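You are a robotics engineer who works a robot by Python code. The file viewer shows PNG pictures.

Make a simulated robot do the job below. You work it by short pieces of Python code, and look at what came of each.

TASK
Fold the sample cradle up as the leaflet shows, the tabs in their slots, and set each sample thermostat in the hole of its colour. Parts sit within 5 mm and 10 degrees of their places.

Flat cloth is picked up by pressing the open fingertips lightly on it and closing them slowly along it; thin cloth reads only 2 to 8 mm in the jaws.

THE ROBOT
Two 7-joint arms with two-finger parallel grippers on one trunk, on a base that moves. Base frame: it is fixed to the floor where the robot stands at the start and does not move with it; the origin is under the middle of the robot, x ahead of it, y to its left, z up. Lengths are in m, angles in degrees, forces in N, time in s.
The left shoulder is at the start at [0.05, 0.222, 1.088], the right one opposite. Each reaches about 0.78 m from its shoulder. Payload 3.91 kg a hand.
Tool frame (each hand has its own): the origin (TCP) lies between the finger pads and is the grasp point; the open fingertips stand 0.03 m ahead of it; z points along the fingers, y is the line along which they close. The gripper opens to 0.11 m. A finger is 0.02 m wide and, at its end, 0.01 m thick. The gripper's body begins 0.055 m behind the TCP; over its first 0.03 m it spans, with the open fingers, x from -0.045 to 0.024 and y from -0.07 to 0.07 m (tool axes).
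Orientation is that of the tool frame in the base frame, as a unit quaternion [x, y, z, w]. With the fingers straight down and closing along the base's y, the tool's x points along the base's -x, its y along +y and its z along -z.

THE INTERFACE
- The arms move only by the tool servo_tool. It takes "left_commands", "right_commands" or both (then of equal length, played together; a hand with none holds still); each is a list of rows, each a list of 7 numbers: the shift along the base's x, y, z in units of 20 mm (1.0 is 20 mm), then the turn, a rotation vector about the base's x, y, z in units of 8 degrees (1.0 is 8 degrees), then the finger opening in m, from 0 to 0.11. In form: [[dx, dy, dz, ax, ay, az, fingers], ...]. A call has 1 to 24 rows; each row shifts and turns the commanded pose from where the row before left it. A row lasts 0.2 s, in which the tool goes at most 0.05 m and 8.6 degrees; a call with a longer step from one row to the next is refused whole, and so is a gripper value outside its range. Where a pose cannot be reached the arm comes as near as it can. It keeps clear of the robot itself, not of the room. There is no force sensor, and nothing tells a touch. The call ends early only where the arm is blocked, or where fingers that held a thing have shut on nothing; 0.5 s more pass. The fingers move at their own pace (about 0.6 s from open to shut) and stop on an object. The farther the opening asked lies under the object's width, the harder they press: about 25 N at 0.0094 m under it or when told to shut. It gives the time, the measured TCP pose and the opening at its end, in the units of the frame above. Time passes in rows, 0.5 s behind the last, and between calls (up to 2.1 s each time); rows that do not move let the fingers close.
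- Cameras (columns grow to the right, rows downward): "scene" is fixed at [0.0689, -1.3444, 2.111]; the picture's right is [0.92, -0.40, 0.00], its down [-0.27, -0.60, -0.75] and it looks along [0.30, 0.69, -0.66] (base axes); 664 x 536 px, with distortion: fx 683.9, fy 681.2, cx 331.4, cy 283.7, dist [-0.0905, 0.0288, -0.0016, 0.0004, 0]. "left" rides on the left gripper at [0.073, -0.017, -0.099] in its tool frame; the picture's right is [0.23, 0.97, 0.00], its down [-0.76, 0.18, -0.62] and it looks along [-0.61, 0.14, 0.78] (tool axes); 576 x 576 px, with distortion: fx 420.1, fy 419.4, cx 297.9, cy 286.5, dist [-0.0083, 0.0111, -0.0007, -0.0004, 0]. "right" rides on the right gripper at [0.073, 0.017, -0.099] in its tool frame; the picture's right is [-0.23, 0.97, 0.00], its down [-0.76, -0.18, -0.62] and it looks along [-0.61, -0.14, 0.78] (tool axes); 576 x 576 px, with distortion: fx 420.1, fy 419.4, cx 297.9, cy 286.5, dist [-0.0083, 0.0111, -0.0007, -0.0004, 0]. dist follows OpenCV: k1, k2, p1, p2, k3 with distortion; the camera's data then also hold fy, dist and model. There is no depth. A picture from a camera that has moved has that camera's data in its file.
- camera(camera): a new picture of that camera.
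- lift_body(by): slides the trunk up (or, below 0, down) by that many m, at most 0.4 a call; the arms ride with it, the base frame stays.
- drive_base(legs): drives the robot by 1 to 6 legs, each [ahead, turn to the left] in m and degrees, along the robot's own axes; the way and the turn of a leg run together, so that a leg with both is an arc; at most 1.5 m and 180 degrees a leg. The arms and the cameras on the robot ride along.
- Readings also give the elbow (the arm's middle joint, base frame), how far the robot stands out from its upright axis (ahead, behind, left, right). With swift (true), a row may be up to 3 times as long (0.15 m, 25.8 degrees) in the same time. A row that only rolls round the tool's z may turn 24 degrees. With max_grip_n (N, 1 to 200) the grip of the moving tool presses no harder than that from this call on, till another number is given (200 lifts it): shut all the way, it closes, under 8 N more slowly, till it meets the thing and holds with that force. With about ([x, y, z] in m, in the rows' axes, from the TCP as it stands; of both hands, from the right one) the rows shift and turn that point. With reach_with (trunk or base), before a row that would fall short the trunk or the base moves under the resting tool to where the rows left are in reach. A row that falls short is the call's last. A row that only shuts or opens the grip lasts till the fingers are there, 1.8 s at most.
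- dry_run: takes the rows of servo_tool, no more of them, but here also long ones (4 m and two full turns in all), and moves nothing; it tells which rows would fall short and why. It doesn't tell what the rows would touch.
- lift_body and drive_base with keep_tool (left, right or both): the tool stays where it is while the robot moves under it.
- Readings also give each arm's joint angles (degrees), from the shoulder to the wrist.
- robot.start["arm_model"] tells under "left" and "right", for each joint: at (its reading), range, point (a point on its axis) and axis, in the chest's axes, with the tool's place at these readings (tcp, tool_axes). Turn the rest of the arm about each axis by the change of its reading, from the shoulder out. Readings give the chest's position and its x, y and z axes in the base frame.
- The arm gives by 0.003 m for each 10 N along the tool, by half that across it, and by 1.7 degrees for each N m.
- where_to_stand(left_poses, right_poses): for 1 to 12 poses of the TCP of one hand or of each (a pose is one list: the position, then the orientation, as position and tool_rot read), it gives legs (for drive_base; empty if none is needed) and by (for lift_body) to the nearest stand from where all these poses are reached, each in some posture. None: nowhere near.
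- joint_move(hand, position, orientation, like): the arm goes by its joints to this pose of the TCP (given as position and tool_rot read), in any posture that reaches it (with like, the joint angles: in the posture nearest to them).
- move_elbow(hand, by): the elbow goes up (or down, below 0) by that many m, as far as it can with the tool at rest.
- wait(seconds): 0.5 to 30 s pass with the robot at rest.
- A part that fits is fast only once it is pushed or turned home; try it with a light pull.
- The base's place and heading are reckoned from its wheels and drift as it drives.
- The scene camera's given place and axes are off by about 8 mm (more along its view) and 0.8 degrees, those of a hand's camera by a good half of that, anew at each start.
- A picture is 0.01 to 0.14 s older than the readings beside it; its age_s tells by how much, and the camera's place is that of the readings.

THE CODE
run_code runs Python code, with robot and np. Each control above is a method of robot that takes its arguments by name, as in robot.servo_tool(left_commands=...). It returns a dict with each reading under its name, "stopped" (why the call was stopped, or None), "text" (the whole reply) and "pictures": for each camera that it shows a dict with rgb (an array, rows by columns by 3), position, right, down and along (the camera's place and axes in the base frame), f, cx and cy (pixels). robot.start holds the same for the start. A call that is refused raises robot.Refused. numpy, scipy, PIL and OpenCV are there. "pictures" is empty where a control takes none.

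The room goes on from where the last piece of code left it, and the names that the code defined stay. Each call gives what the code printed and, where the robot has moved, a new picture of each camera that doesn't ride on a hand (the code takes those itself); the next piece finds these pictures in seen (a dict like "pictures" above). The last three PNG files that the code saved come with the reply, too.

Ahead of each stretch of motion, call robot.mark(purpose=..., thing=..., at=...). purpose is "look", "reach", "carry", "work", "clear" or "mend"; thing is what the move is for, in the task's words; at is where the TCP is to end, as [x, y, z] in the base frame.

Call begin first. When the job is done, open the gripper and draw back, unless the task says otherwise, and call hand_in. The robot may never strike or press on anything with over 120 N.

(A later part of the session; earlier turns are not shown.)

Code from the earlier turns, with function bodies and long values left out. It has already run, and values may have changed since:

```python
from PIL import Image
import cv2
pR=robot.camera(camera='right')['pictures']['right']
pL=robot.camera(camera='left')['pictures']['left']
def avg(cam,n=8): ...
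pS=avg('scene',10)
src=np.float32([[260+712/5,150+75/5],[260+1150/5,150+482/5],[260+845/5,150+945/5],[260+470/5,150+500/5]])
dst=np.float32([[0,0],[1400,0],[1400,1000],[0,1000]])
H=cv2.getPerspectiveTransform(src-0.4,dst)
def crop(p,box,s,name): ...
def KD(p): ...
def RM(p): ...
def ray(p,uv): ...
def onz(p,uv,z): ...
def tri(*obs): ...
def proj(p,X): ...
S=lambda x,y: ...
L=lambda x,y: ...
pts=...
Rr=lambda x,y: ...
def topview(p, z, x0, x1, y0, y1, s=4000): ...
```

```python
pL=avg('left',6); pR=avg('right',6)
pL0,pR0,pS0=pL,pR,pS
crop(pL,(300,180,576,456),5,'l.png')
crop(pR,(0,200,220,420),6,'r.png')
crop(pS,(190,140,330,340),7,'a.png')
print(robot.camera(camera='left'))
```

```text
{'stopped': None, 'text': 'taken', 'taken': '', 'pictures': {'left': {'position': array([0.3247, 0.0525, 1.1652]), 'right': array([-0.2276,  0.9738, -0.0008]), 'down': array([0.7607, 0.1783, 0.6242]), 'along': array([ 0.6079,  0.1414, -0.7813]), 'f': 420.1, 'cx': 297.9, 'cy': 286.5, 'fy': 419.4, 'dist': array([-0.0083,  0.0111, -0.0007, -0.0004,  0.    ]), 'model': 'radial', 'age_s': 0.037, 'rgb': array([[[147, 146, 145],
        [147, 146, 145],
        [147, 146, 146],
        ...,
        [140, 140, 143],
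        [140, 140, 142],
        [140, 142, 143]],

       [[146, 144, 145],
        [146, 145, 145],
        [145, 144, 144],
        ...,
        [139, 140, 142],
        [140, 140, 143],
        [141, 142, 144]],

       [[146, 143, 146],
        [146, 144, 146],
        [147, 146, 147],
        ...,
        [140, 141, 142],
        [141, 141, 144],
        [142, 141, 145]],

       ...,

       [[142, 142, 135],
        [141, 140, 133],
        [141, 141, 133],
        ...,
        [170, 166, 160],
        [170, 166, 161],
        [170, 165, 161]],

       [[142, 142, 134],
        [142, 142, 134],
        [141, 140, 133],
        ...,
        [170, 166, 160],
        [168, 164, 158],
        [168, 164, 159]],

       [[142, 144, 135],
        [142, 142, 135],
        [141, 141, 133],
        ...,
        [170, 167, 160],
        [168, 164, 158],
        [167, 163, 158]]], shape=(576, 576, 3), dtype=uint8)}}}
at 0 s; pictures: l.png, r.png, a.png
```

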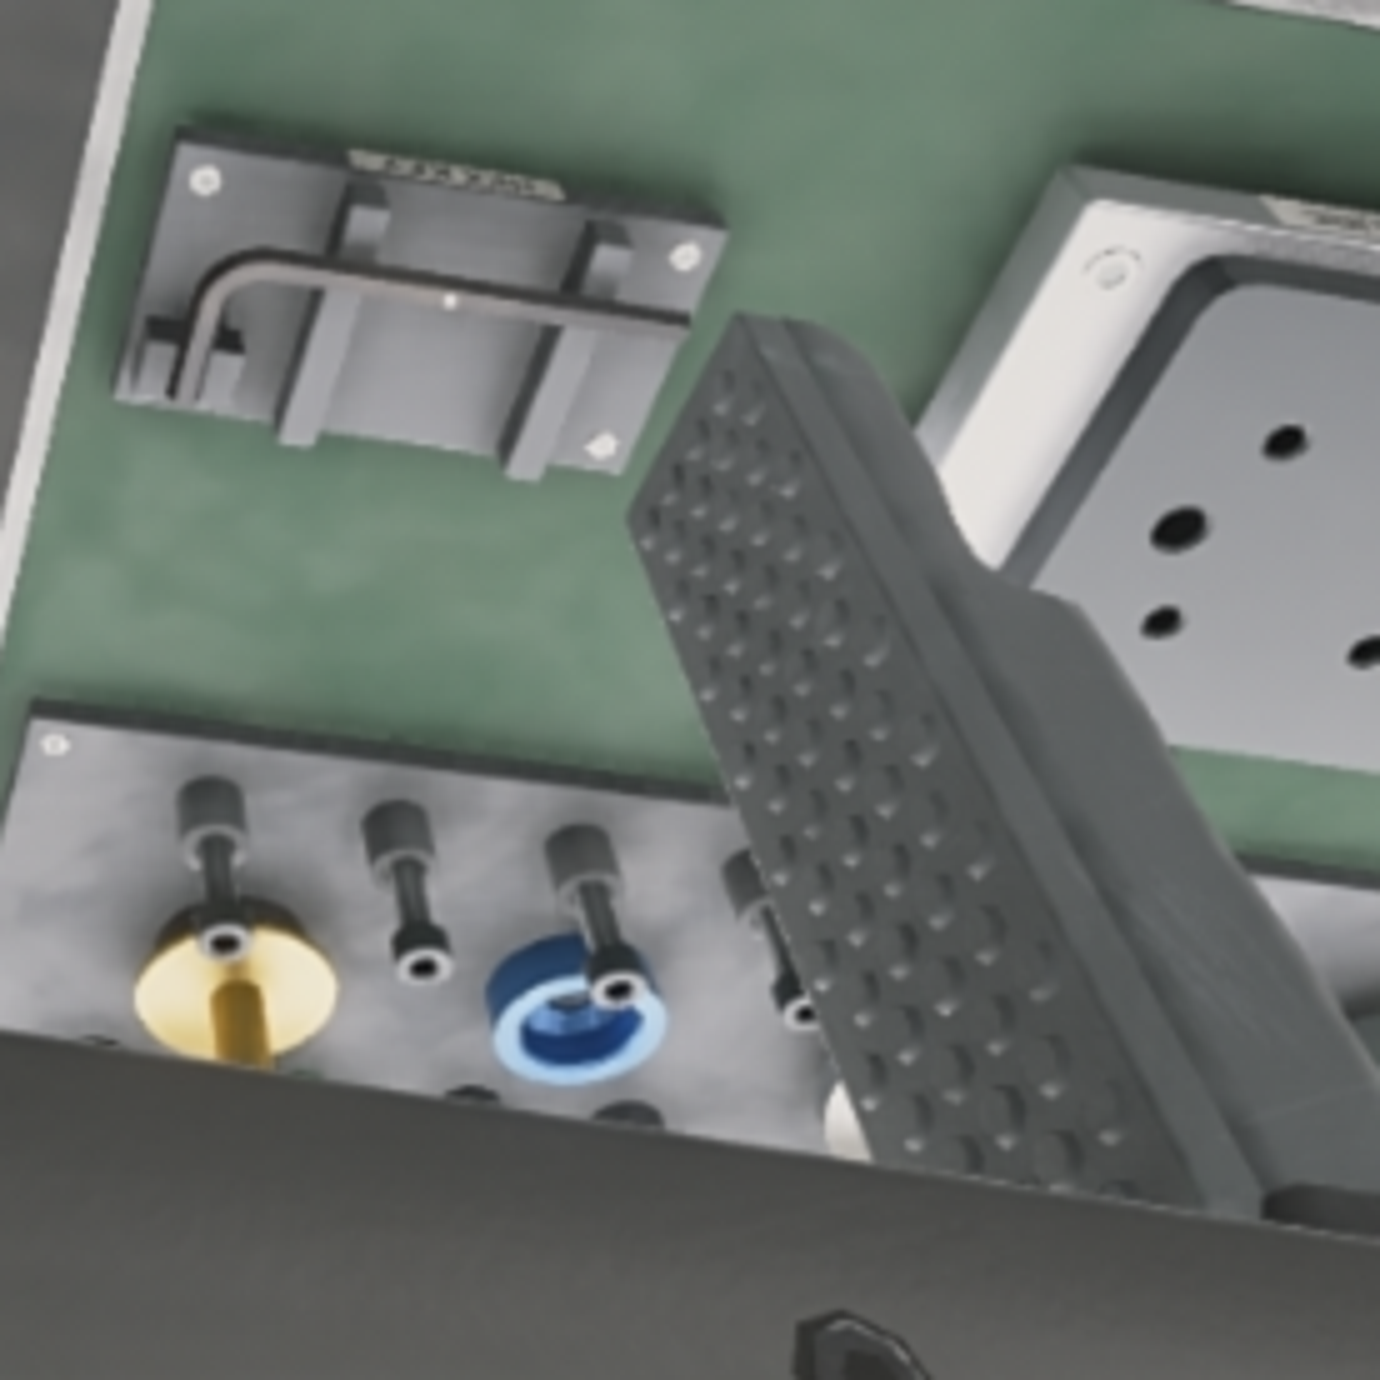

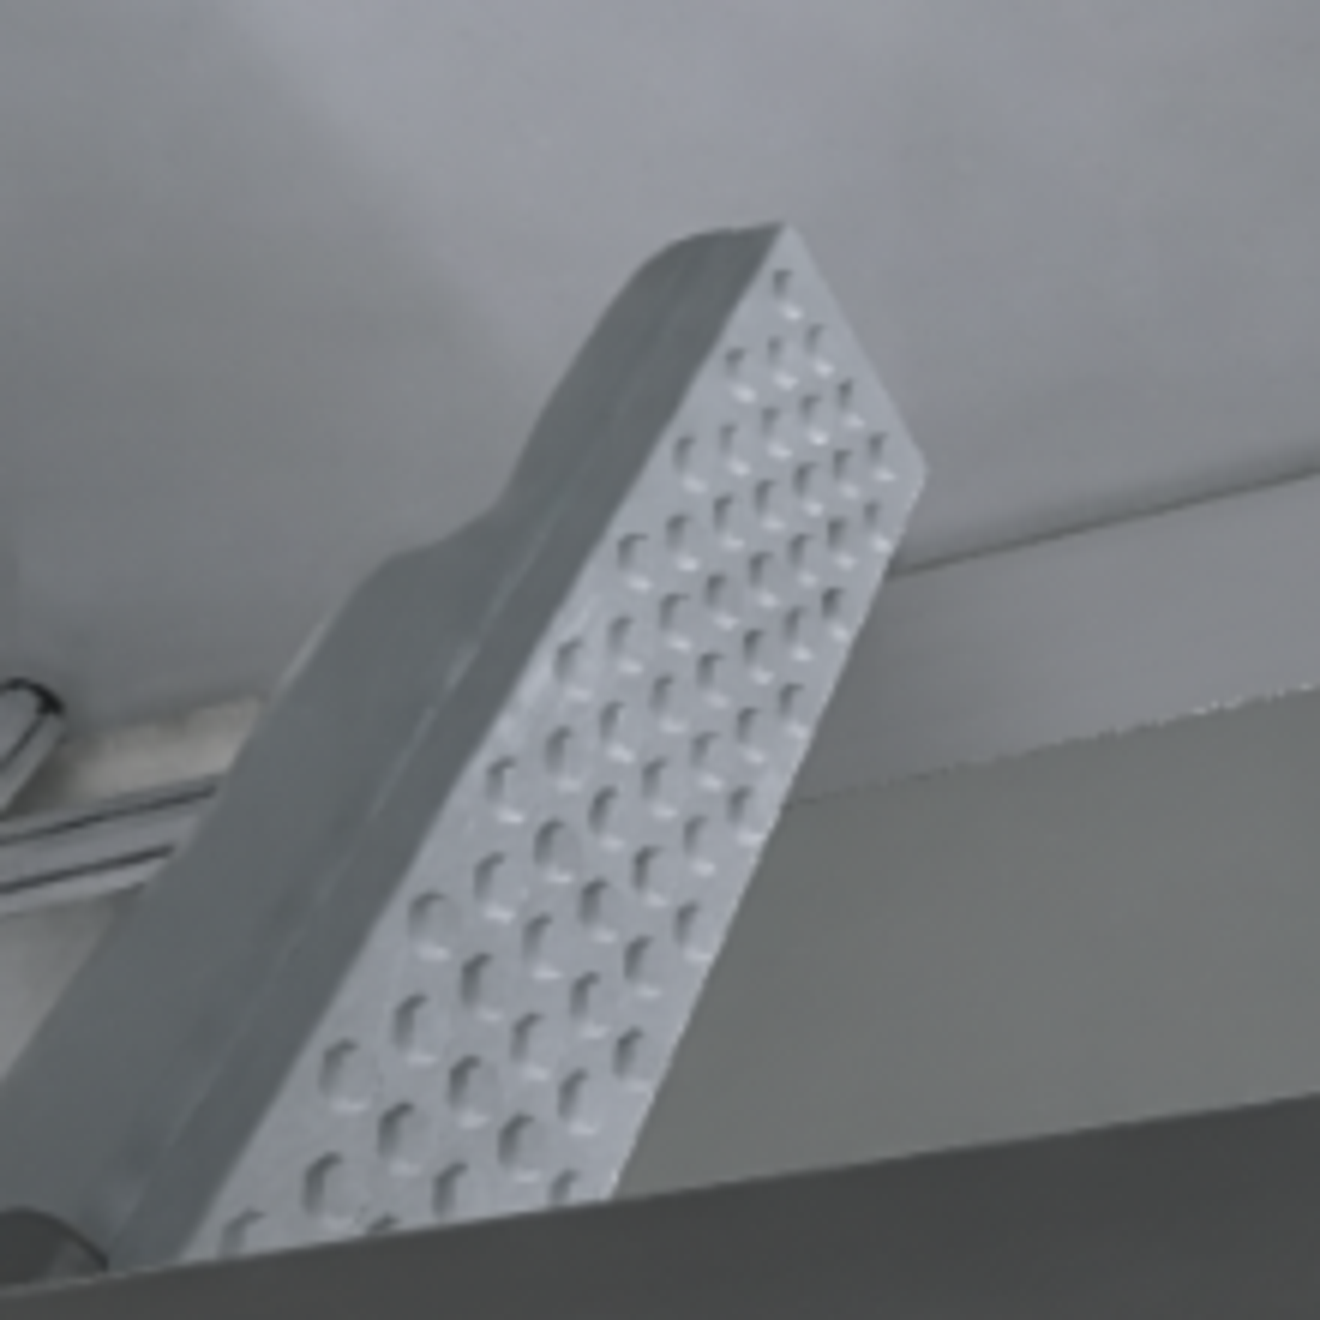

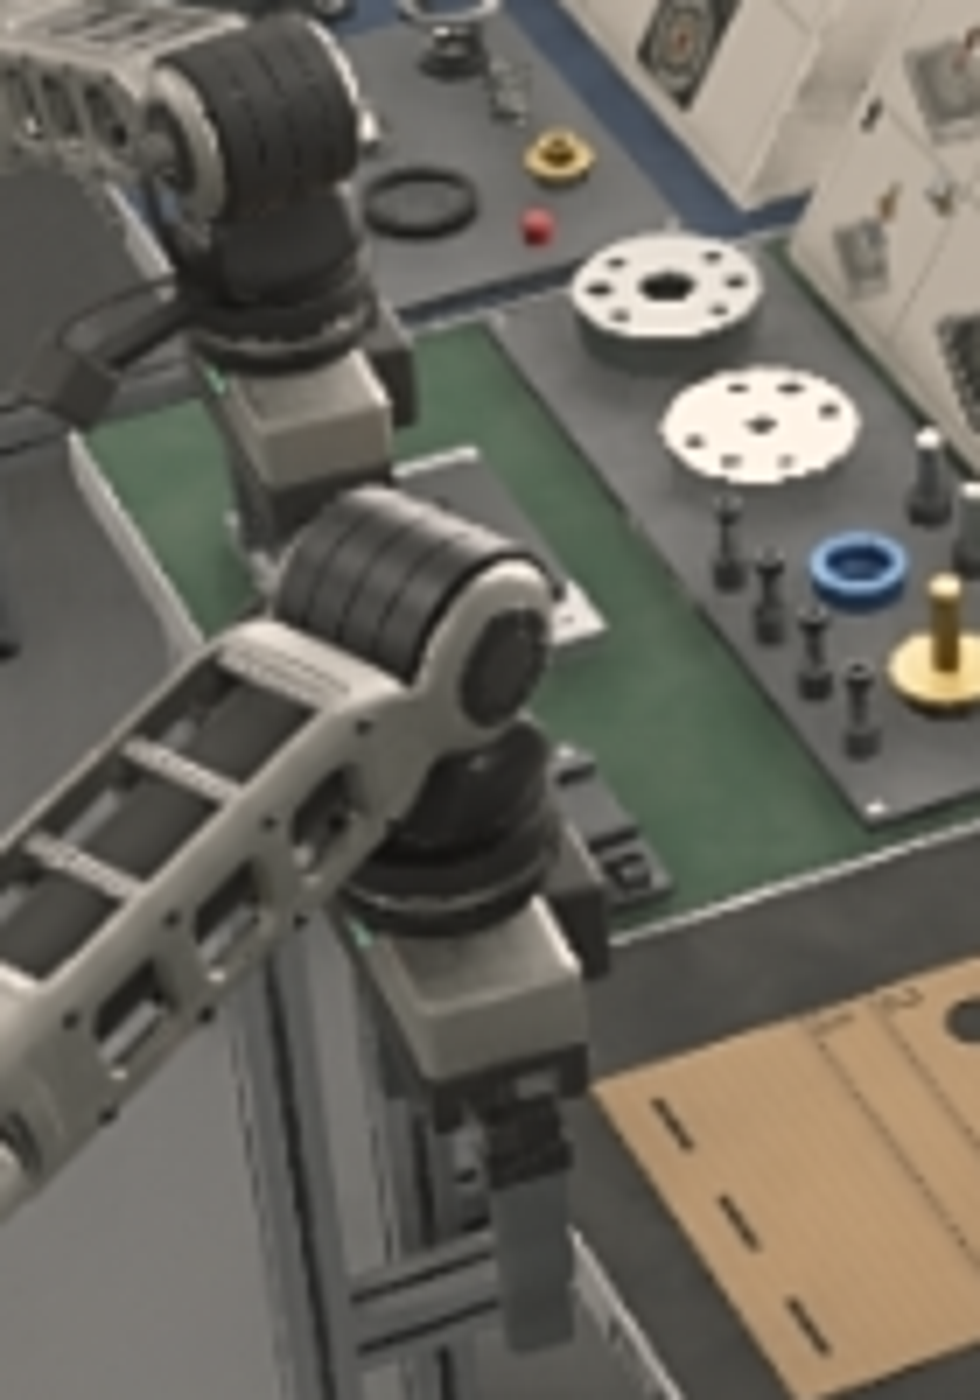

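```python
from scipy.spatial.transform import Rotation as Rot
st=robot.start
def pose(r,h): return np.array(r[h+'_position'],float),Rot.from_quat(r[h+'_tool_rot'])
def intool(p,P,R):
    q=dict(p); Ri=R.inv()
    q['position']=Ri.apply(np.array(p['position'])-P)
    for k in('right','down','along'): q[k]=Ri.apply(np.array(p[k]))
    return q
tL=intool(pL,*pose(st,'left')); tR=intool(pR,*pose(st,'right'))
print(tL['position'],tR['position'])
def onpl(p,uv,ax,v):
    o,d=ray(p,uv); return o+d*(v-o[ax])/d[ax]
L2=lambda x,y:(300+x/5-.5,180+y/5-.5); R2=lambda x,y:(x/6-.5,200+y/6-.5)
print('L +y',onpl(tL,L2(735,313),1,.055),onpl(tL,L2(626,518),1,.055),onpl(tL,L2(875,1160),1,.055),onpl(tL,L2(1205,1205),1,.055))
print('L -y',onpl(tL,L(631,368),1,-.055),onpl(tL,L(634,620),1,-.055),onpl(tL,L(250,1230),1,-.055))
print('R -y',onpl(tR,R2(786,221),1,-.055),onpl(tR,R2(928,470),1,-.055),onpl(tR,R2(610,1197),1,-.055),onpl(tR,R2(180,1260),1,-.055))
print('R +y',onpl(tR,Rr(783,403),1,.055),onpl(tR,Rr(785,660),1,.055))
def planeview(p,o,a,b,na,nb,s):
    A,B=np.meshgrid(np.arange(int(na*s))/s,np.arange(int(nb*s))/s)
    P=np.array(o)+A.reshape(-1,1)*np.array(a)+B.reshape(-1,1)*np.array(b)
    uv=proj(p,P).reshape(*A.shape,2).astype(np.float32)
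    return cv2.remap(p['rgb'],uv[...,0],uv[...,1],cv2.INTER_CUBIC)
v=planeview(tL,[0.01,0.04,-0.06],[0,1,0],[0,0,1],0.05,0.1,10000)
Image.fromarray(v).save('l.png')
# side view of right gripper from scene
v=planeview(pS,[0.2,-0.325,1.40],[1,0,0],[0,0,-1],0.25,0.32,3000)
Image.fromarray(v).save('r.png')
Image.fromarray(topview(pL,0.80,0.42,0.75,-0.0,0.4,3000)).save('a.png')
```

```text
[ 0.072  -0.0185 -0.0995] [ 0.0725  0.0172 -0.0987]
L +y [0.0017 0.055  0.0338] [-0.0182  0.055   0.0337] [-0.0178  0.055  -0.0272] [ 0.0026  0.055  -0.0434]
L -y [ 0.0129 -0.055   0.0137] [-0.0036 -0.055   0.0132] [-0.0037 -0.055  -0.0378]
R -y [ 0.0119 -0.055   0.0225] [-0.0064 -0.055   0.0227] [-0.0064 -0.055  -0.0303] [ 0.0118 -0.055  -0.046 ]
R +y [0.0004 0.055  0.0451] [-0.0214  0.055   0.0455]
at 0 s; pictures: l.png, r.png, a.png
```

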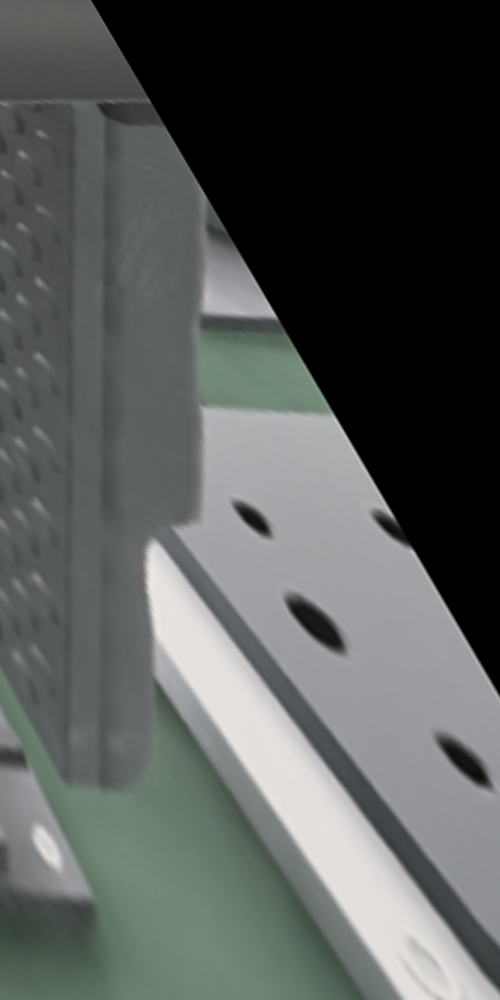

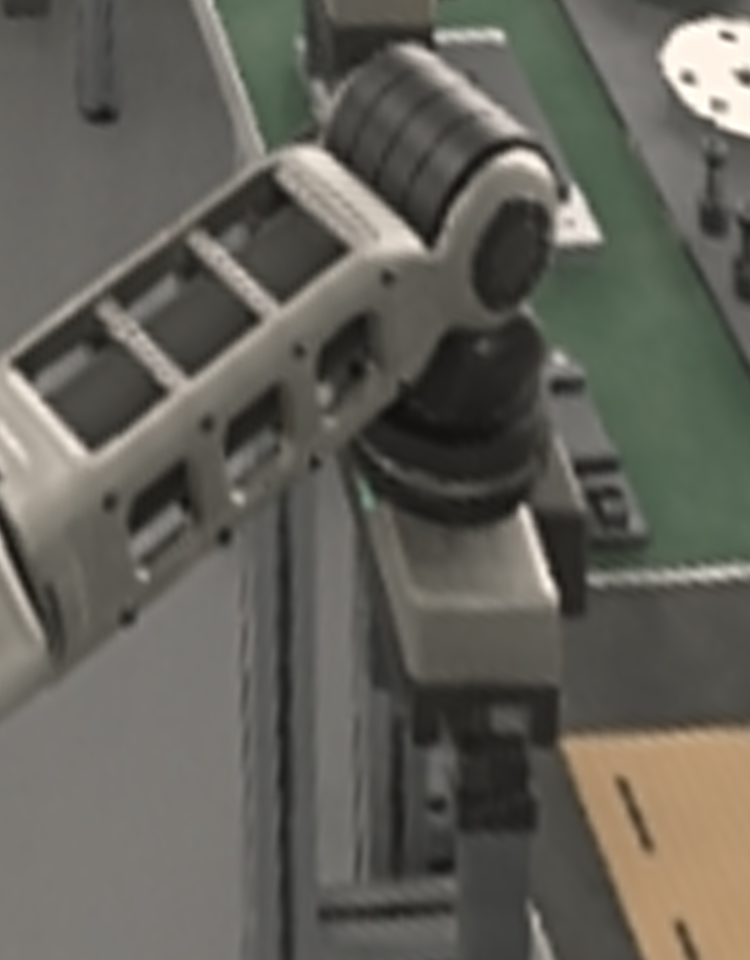

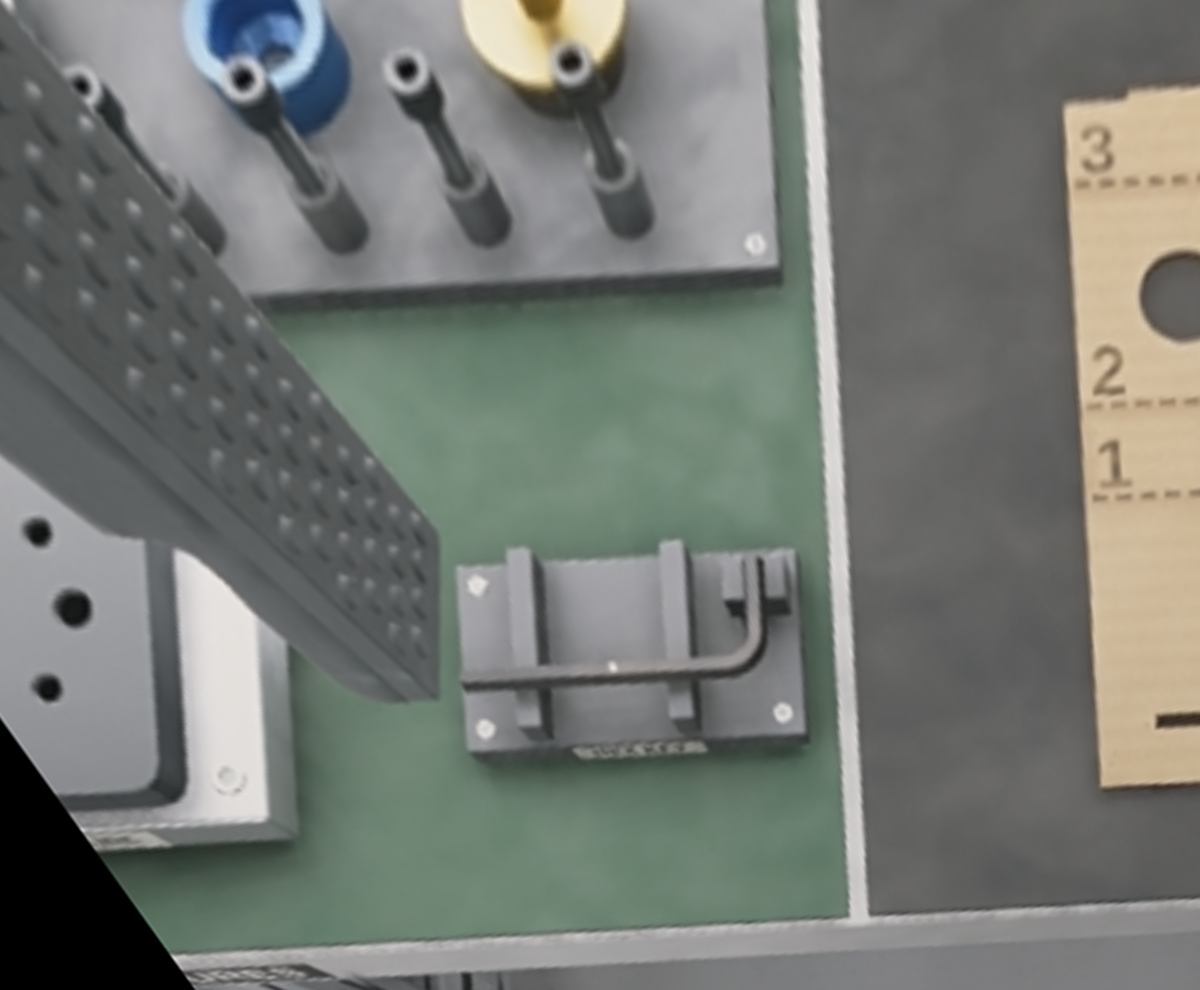

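```python
for y in(-0.25,-0.2,-0.15): print('knee',onpl(pS,(213,460),1,y))
for y in(0.1,0.15,0.2): print('knee',onpl(pS,(192,400),1,y))
yaw=np.radians(3.1); U=np.array([np.cos(yaw),np.sin(yaw),0]); V=np.array([-np.sin(yaw),np.cos(yaw),0]); Z=np.array([0,0,1.])
def Rxz(x,z):
    z=np.array(z,float);z/=np.linalg.norm(z); x=np.array(x,float); x-=z*(x@z); x/=np.linalg.norm(x)
    return Rot.from_matrix(np.array([x,np.cross(z,x),z]).T)
a=np.radians(32)
RL=Rxz(Z,-V*np.cos(a)-Z*np.sin(a)); RR=Rxz(-V,-Z)
lp=[[0.545,0.05,0.826,*RL.as_quat()]]
rp=[[0.665,0.0,0.83,*RR.as_quat()],[0.45,0.0,0.83,*RR.as_quat()],[0.55,0,0.96,*RR.as_quat()],[0.735,-0.285,0.87,0,1,0,0],[0.735,-0.285,0.96,0,1,0,0]]
print(robot.where_to_stand(left_poses=[[float(v) for v in p] for p in lp],right_poses=[[float(v) for v in p] for p in rp])['text'])
# leaflet geometry
b=onz(pS,(260+845/5,150+945/5),0.808); print(b, onpl(pS,(260+1150/5,150+482/5),1,b[1]+0.008))
```

```text
knee [ 0.2037 -0.25    0.5575]
knee [ 0.2098 -0.2     0.4866]
knee [ 0.216  -0.15    0.4156]
knee [0.2202 0.1    0.4091]
knee [0.2254 0.15   0.3502]
knee [0.2306 0.2    0.2913]
legs: [[0.225, 0.0], [0.0, 15.0]]
by: 0.0
[ 0.8168 -0.2891  0.808 ] [ 0.9679 -0.2811  1.0677]
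at 0 s; pictures: scene
```

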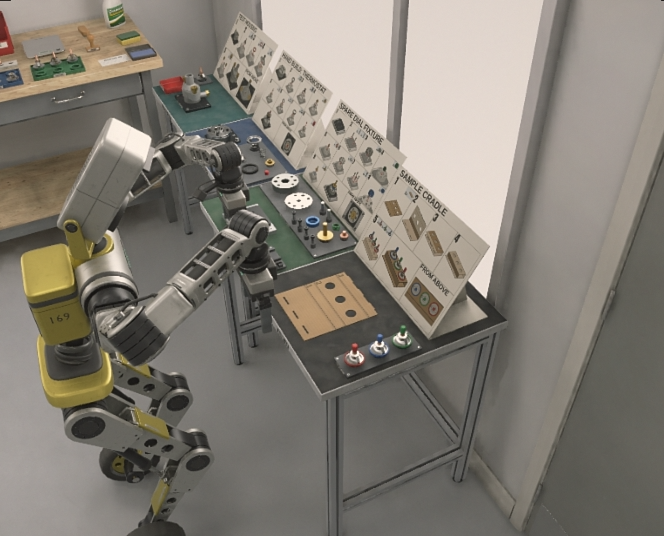

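```python
AM=st['arm_model']
def fk(h,q,links=False):
    m=AM[h]; R=np.eye(3); t=np.zeros(3); pts=[]
    for i in range(7):
        p=np.array(m['point'][i]); ax=np.array(m['axis'][i]); ax/=np.linalg.norm(ax)
        Ri=Rot.from_rotvec(ax*np.radians(q[i]-m['at'][i])).as_matrix()
        pts.append(R@p+t)
        t=R@(p-Ri@p)+t; R=R@Ri
    P=R@np.array(m['tcp'])+t; RR_=Rot.from_matrix(R@np.array(m['tool_axes']).T)
    return (P,RR_,pts) if links else (P,RR_)
def rows_from(P0,R0,seq):
    rows=[]
    for P,R,g in seq:
        rows.append([float(v) for v in (*((np.array(P)-P0)/0.02),*(np.degrees((R*R0.inv()).as_rotvec())/8),g)]); P0=np.array(P);R0=R
    return rows
for dx in(0.15,0.18):
    d=np.array([dx,0,0])
    seq=[(np.array([0.545,0.07,0.90])-d,RL,0.05),(np.array([0.545,0.05,0.826])-d,RL,0.05)]
    print(dx,robot.dry_run(left_commands=rows_from(*pose(st,'left'),seq))['text'])
    seq=[(np.array(p)-d,RR,0.05) for p in([0.62,-0.1,0.92],[0.665,0,0.83],[0.55,-0.1,0.95],[0.45,-0.1,0.83],[0.735,-0.285,0.96],[0.735,-0.285,0.87])]
    print(dx,robot.dry_run(right_commands=rows_from(*pose(st,'right'),seq))['text'])
```

```text
0.15 every row is in reach
0.15 right hand would fall short: row 1, 2, 3, 4, 5, 6 (row 1: joint 1, 7 at its end (1 is at the shoulder); short by 0.155 m and 42.0 degrees; another posture of the arm reaches the last pose; with reach_with the robot looks for a place from which the rows are in reach)
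0.18 every row is in reach
0.18 right hand would fall short: row 1, 2, 3, 4, 5, 6 (row 1: joint 1, 7 at its end (1 is at the shoulder); short by 0.14 m and 39.0 degrees; another posture of the arm reaches the last pose; with reach_with the robot looks for a place from which the rows are in reach)
at 0 s; pictures: scene
```

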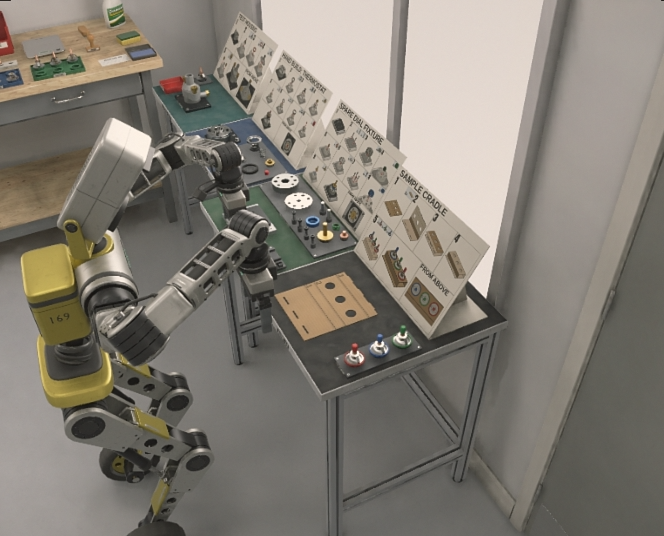

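```python
RR=Rxz(-U,-Z)
for dx in(0.16,0.18):
    d=np.array([dx,0,0])
    seq=[(np.array(p)-d,RR,0.05) for p in([0.70,-0.02,0.92],[0.74,-0.02,0.83],[0.68,-0.02,0.92],[0.58,-0.03,0.96],[0.47,-0.03,0.84],[0.735,-0.285,0.96],[0.735,-0.285,0.87])]
    seqL=[(np.array([0.545,0.07,0.90])-d,RL,0.04)]+[(np.array([0.545,0.05,0.826])-d,RL,0.04)]*6
    print(dx,robot.dry_run(right_commands=rows_from(*pose(st,'right'),seq),left_commands=rows_from(*pose(st,'left'),seqL))['text'])
```

```text
0.16 right hand would fall short: row 1, 2, 3, 4, 5, 6, 7 (row 1: joint 1, 2 at its end (1 is at the shoulder); short by 0.165 m and 1.0 degrees; another posture of the arm reaches the last pose; with reach_with the robot looks for a place from which the rows are in reach)
0.18 right hand would fall short: row 1, 2, 3, 4, 5, 6, 7 (row 1: joint 1, 2 at its end (1 is at the shoulder); short by 0.153 m and 1.0 degrees; another posture of the arm reaches the last pose; with reach_with the robot looks for a place from which the rows are in reach)
at 0 s; pictures: scene
```

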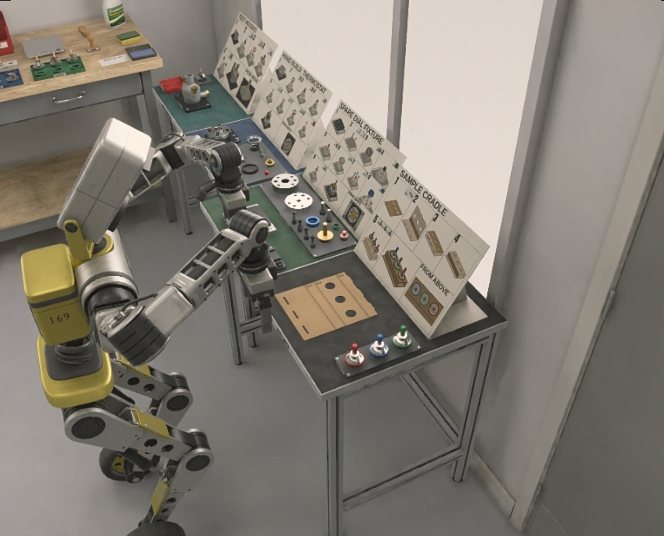

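```python
from scipy.optimize import least_squares
def ik(h,P,R,q0,chest,w=0.002):
    rg=np.array(AM[h]['range'])
    def f(q):
        p,r=fk(h,q); return np.r_[(p+chest-P)*100,(r*R.inv()).as_rotvec()*20,w*(q-np.array(q0))]
    s=least_squares(f,np.clip(q0,rg[:,0]+2.1,rg[:,1]-2.1),bounds=(rg[:,0]+2,rg[:,1]-2)); return s.x,np.linalg.norm(s.fun[:6])
ch=np.array([0,0,1.0875]); ch2=ch+[0.18,0,0]
q=[95,10,-80,70,-75,105,-110]
np.set_printoptions(precision=3)
for P in([0.68,-0.03,0.96],[0.735,-0.02,0.83],[0.58,-0.03,0.96],[0.48,-0.03,0.84],[0.735,-0.285,0.94],[0.59,-0.285,0.87]):
    s,e=ik('right',np.array(P),RR,q,ch2); print(P,s.round(0),round(e,3),fk('right',s,True)[2][3]+ch2)
qT,_=ik('right',np.array([0.50,-0.03,0.96]),RR,q,ch)
q0=np.array(st['right_joint angles'])
for t in np.linspace(0,1,9):
    p,r=fk('right',q0+(qT-q0)*t); print(p+ch,r.apply([0,0,1]))
np.set_printoptions(precision=4)
```

```text
[0.68, -0.03, 0.96] [  95.   13.  -85.   73.  -87.   97. -122.] 0.0 [ 0.523 -0.27   1.113]
[0.735, -0.02, 0.83] [  84.    3.  -93.   50.  -93.   84. -136.] 0.001 [ 0.526 -0.217  1.054]
[0.58, -0.03, 0.96] [  93.   21.  -82.  101.  -85.   98. -102.] 0.001 [ 0.515 -0.308  1.107]
[0.48, -0.03, 0.84] [  79.   22.  -92.  122. -102.   90.  -84.] 0.001 [ 0.507 -0.317  1.033]
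[0.735, -0.285, 0.94] [  93.   40.  -86.   67.  -90.   96. -156.] 0.001 [ 0.471 -0.398  1.1  ]
[0.59, -0.285, 0.87] [  84.   64.  -87.  111.  -94.   88. -136.] 0.001 [ 0.378 -0.481  1.072]
[ 0.333 -0.325  1.14 ] [-0. -0. -1.]
[ 0.335 -0.395  1.115] [ 0.082  0.194 -0.978]
[ 0.347 -0.427  1.063] [ 0.122  0.377 -0.918]
[ 0.377 -0.413  1.003] [ 0.1    0.527 -0.844]
[ 0.419 -0.357  0.958] [ 0.017  0.614 -0.789]
[ 0.458 -0.272  0.935] [-0.096  0.609 -0.787]
[ 0.483 -0.177  0.933] [-0.179  0.496 -0.85 ]
[ 0.494 -0.093  0.943] [-0.161  0.281 -0.946]
[ 0.5  -0.03  0.96] [-0. -0. -1.]
at 0 s; pictures: none, as the robot has not moved
```

```python
from scipy.spatial.transform import Slerp
cmd={h:[*pose(st,h),0.11] for h in('left','right')}
last=st
def show(r):
    print('stopped',r['stopped'],'t',r['time'],'base',r['robot x, y, heading'])
    for h in('left','right'):
        P,R=pose(r,h); print(h,P,'err mm',((P-cmd[h][0])*1000).round(1),'deg',np.degrees((R*cmd[h][1].inv()).as_rotvec()).round(1),'g',r[h+'_grip_width'],r[h+'_joint angles'],r[h+'_elbow'])
def path(h,wps,n,ease=True):
    # smooth path through waypoints (P,R,g) in n rows
    W=[cmd[h]]+[list(w) for w in wps]
    d=np.cumsum([0]+[max(np.linalg.norm(np.array(b[0])-a[0]),(b[1]*a[1].inv()).magnitude()*0.2,1e-5) for a,b in zip(W,W[1:])]); d/=d[-1]
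    t=np.arange(1,n+1)/n
    if ease: t=0.5*t+0.5*(3*t*t-2*t**3)
    t=np.clip(t,0,1)
    sl=Slerp(d,Rot.concatenate([w[1] for w in W])); PP=np.array([w[0] for w in W])
    return [(np.array([np.interp(s,d,PP[:,k]) for k in range(3)]),sl(s),W[min(max(np.searchsorted(d,s),1),len(W)-1)][2]) for s in t]
def play(left=None,right=None,quiet=False,**kw):
    global last
    a={}
    if left is not None: a['left_commands']=rows_from(cmd['left'][0],cmd['left'][1],left)
    if right is not None: a['right_commands']=rows_from(cmd['right'][0],cmd['right'][1],right)
    r=robot.servo_tool(**a,**kw); last=r
    if left is not None: cmd['left']=list(left[-1])
    if right is not None: cmd['right']=list(right[-1])
    if not quiet: show(r)
    if r['stopped']: print(r['text'])
    return r
fl=lambda v:[float(x) for x in v]
robot.mark(purpose='reach',thing='sample cradle',at=[0.365,0.13,0.90])
r=play(left=path('left',[(np.array([0.365,0.13,0.90]),RL,0.04)],17))
print(r['text'])
```

```text
stopped None t 3.9 base [-0.0006, 0.0018, -0.3]
left [0.3647 0.1293 0.8994] err mm [-0.3 -0.7 -0.6] deg [0.4 0.2 0. ] g 0.0398 [64.4, 70.5, -78.9, 120.4, -55.3, 42.7, -61.6] [0.1589, 0.4956, 1.0418]
right [ 0.3323 -0.3252  1.1403] err mm [0.  0.  0.1] deg [0. 0. 0.] g 0.1099 [-5.7, 125.7, 31.8, 105.3, -48.6, 100.2, -148.8] [0.0825, -0.4545, 1.2672]
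time: 3.9
left_position: [0.3647, 0.1293, 0.8994]
left_tool_rot: [0.637, -0.602, 0.349, 0.332]
left_grip_width: 0.0398
left_joint angles: [64.4, 70.5, -78.9, 120.4, -55.3, 42.7, -61.6]
left_elbow: [0.1589, 0.4956, 1.0418]
right_position: [0.3323, -0.3252, 1.1403]
right_tool_rot: [0.0, 1.0, 0.0, -0.001]
right_grip_width: 0.1099
right_joint angles: [-5.7, 125.7, 31.8, 105.3, -48.6, 100.2, -148.8]
right_elbow: [0.0825, -0.4545, 1.2672]
left joints allow a turn about the tool's z of: [110.0, -270.0]
trunk travel left (down, up): [-0.33, 0.153]
robot x, y, heading: [-0.0006, 0.0018, -0.3]
stands out: [0.419, 0.293, 0.561, 0.532]
chest position: [-0.0001, 0.0004, 1.0873]
chest axes: [[1.0, 0.0, 0.0], [0.0, 1.0, 0.0], [0.0, 0.0, 1.0]]
at 4 s; pictures: scene
```

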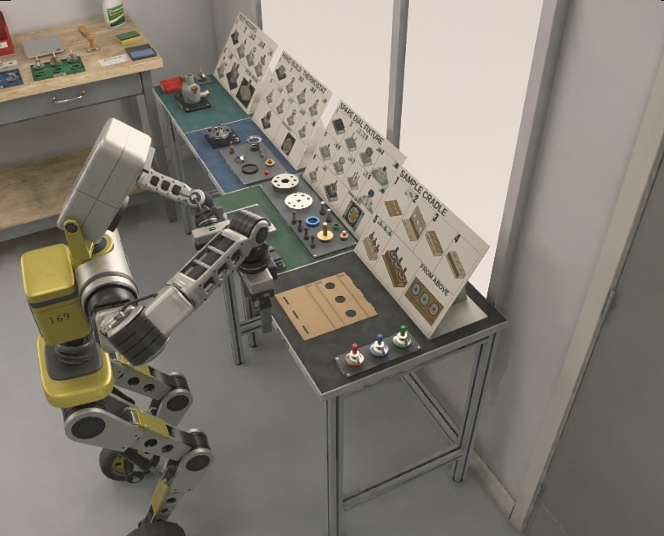

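```python
views=[]
def snap(h,n=4,name=None):
    p=avg(h,n); p['hand']=h; p['P'],p['R']=pose(last,h); p['g']=last[h+'_grip_width']; p['cmd']=list(cmd[h]); p['q']=last[h+'_joint angles']; views.append(p)
    if name: crop(p,(0,0,576,576),2,name)
    return p
robot.mark(purpose='reach',thing='sample cradle',at=[0.50,-0.04,0.98])
r=robot.joint_move(hand='right',position=[0.50,-0.04,0.98],orientation=fl(RR.as_quat()),like=fl(qT)); last=r
cmd['right']=[np.array([0.50,-0.04,0.98]),RR,0.11]; show(r)
pR1=snap('right',name='r.png'); pL1=snap('left',name='l.png')
```

```text
stopped None t 8.2 base [-0.0006, 0.0018, -0.3]
left [0.365  0.1289 0.8999] err mm [ 0.  -1.1 -0.1] deg [0.3 0.1 0. ] g 0.0398 [64.9, 70.4, -78.7, 120.5, -55.3, 43.0, -61.1] [0.1592, 0.4949, 1.0371]
right [ 0.501  -0.0404  0.9787] err mm [ 1.  -0.4 -1.3] deg [-0.1 -0.  -0.4] g 0.1099 [97.1, 14.2, -84.3, 73.6, -85.5, 99.1, -122.9] [0.3404, -0.2765, 1.1243]
at 8 s; pictures: scene, r.png, l.png
```

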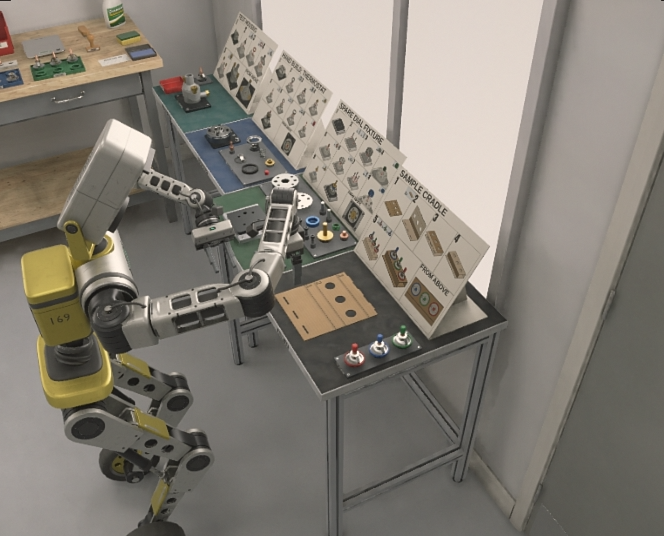

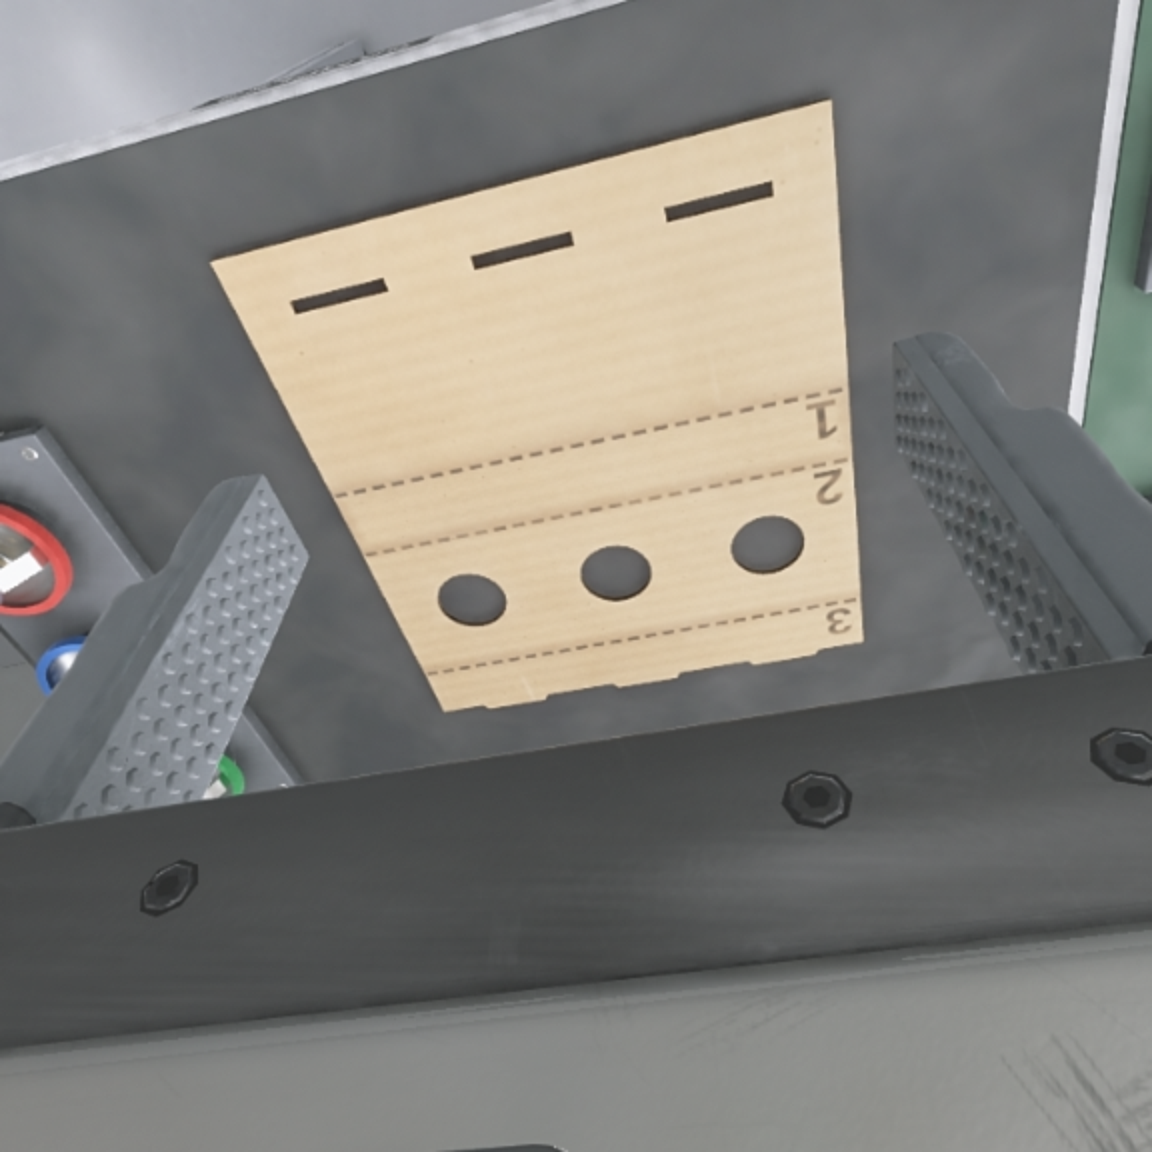

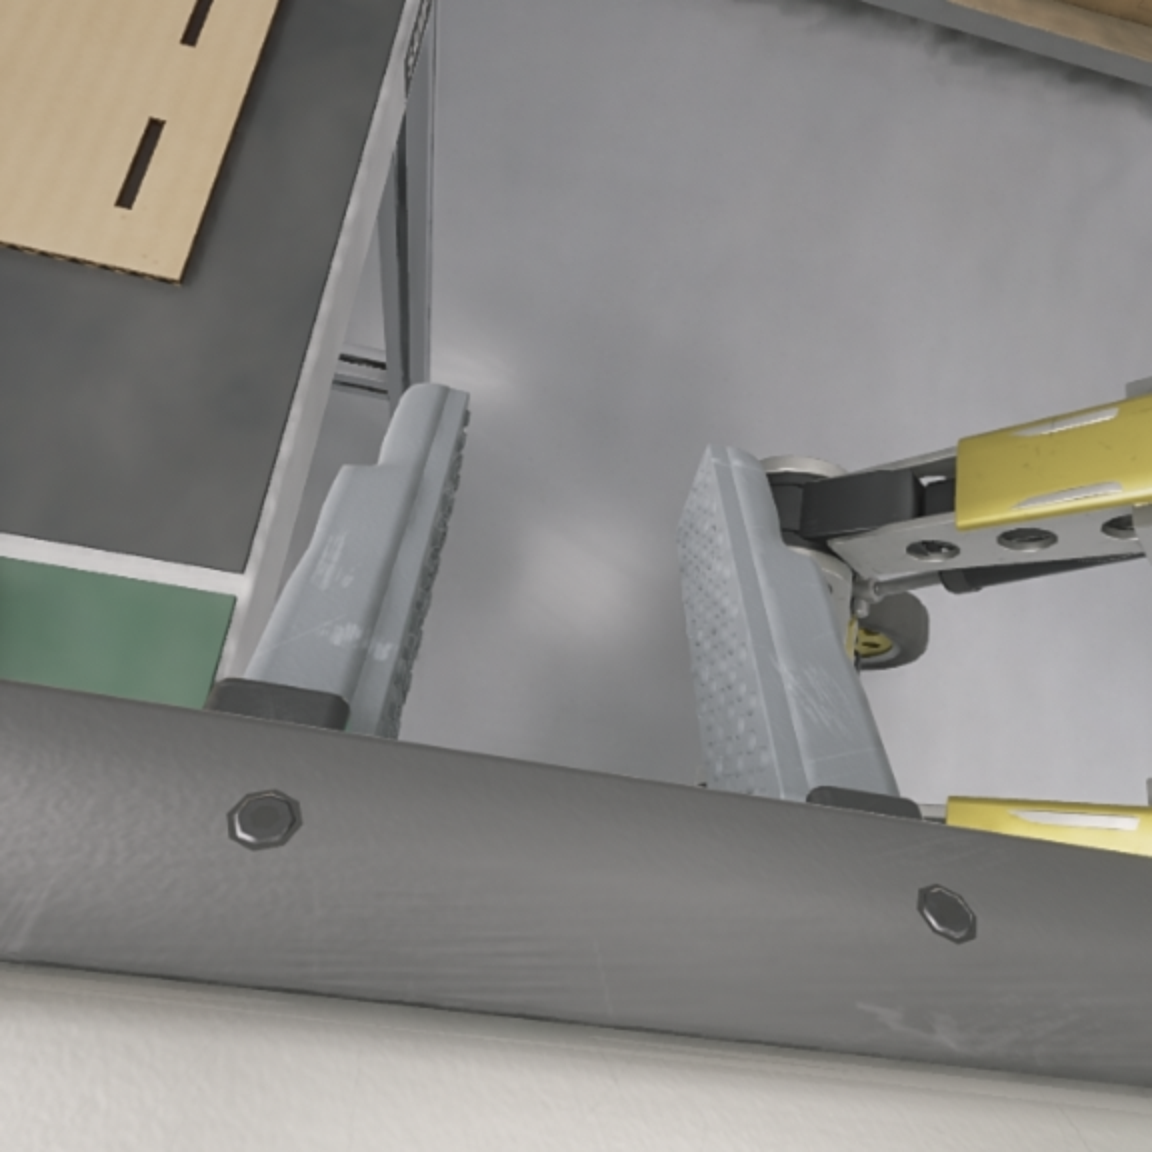

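```python
pS1=avg('scene',8)
robot.mark(purpose='reach',thing='sample cradle',at=[0.68,-0.04,0.98])
r=robot.drive_base(legs=[[0.18,0]]); last=r
for h in cmd: cmd[h][0]=cmd[h][0]+np.array([0.18,-0.001,0])
show(r); print(r['text'])
pR2=snap('right',name='r.png'); pL2=snap('left',name='l.png')
```

```text
stopped None t 9.9 base [0.1762, -0.0014, -0.0]
left [0.5404 0.1297 0.8999] err mm [-4.6  0.7 -0.1] deg [ 0.3  0.1 -0.2] g 0.0398 [64.9, 70.4, -78.7, 120.5, -55.3, 43.0, -61.1] [0.3343, 0.4953, 1.0388]
right [ 0.6753 -0.0402  0.9803] err mm [-4.7  0.8  0.3] deg [ 0.   0.  -0.4] g 0.1099 [97.0, 14.2, -84.2, 73.6, -85.5, 99.1, -122.9] [0.5165, -0.2771, 1.1242]
time: 9.9
left_position: [0.5404, 0.1297, 0.8999]
left_tool_rot: [0.635, -0.603, 0.349, 0.333]
left_grip_width: 0.0398
left_joint angles: [64.9, 70.4, -78.7, 120.5, -55.3, 43.0, -61.1]
left_elbow: [0.3343, 0.4953, 1.0388]
right_position: [0.6753, -0.0402, 0.9803]
right_tool_rot: [-0.024, 1.0, 0.0, 0.0]
right_grip_width: 0.1099
right_joint angles: [97.0, 14.2, -84.2, 73.6, -85.5, 99.1, -122.9]
right_elbow: [0.5165, -0.2771, 1.1242]
trunk travel left (down, up): [-0.327, 0.156]
robot x, y, heading: [0.1762, -0.0014, -0.0]
stands out: [0.547, 0.293, 0.561, 0.34]
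chest position: [0.1755, 0.0001, 1.0855]
chest axes: [[1.0, -0.0011, -0.0002], [0.0011, 1.0, 0.0], [0.0002, 0.0, 1.0]]
at 10 s; pictures: scene, r.png, l.png
```

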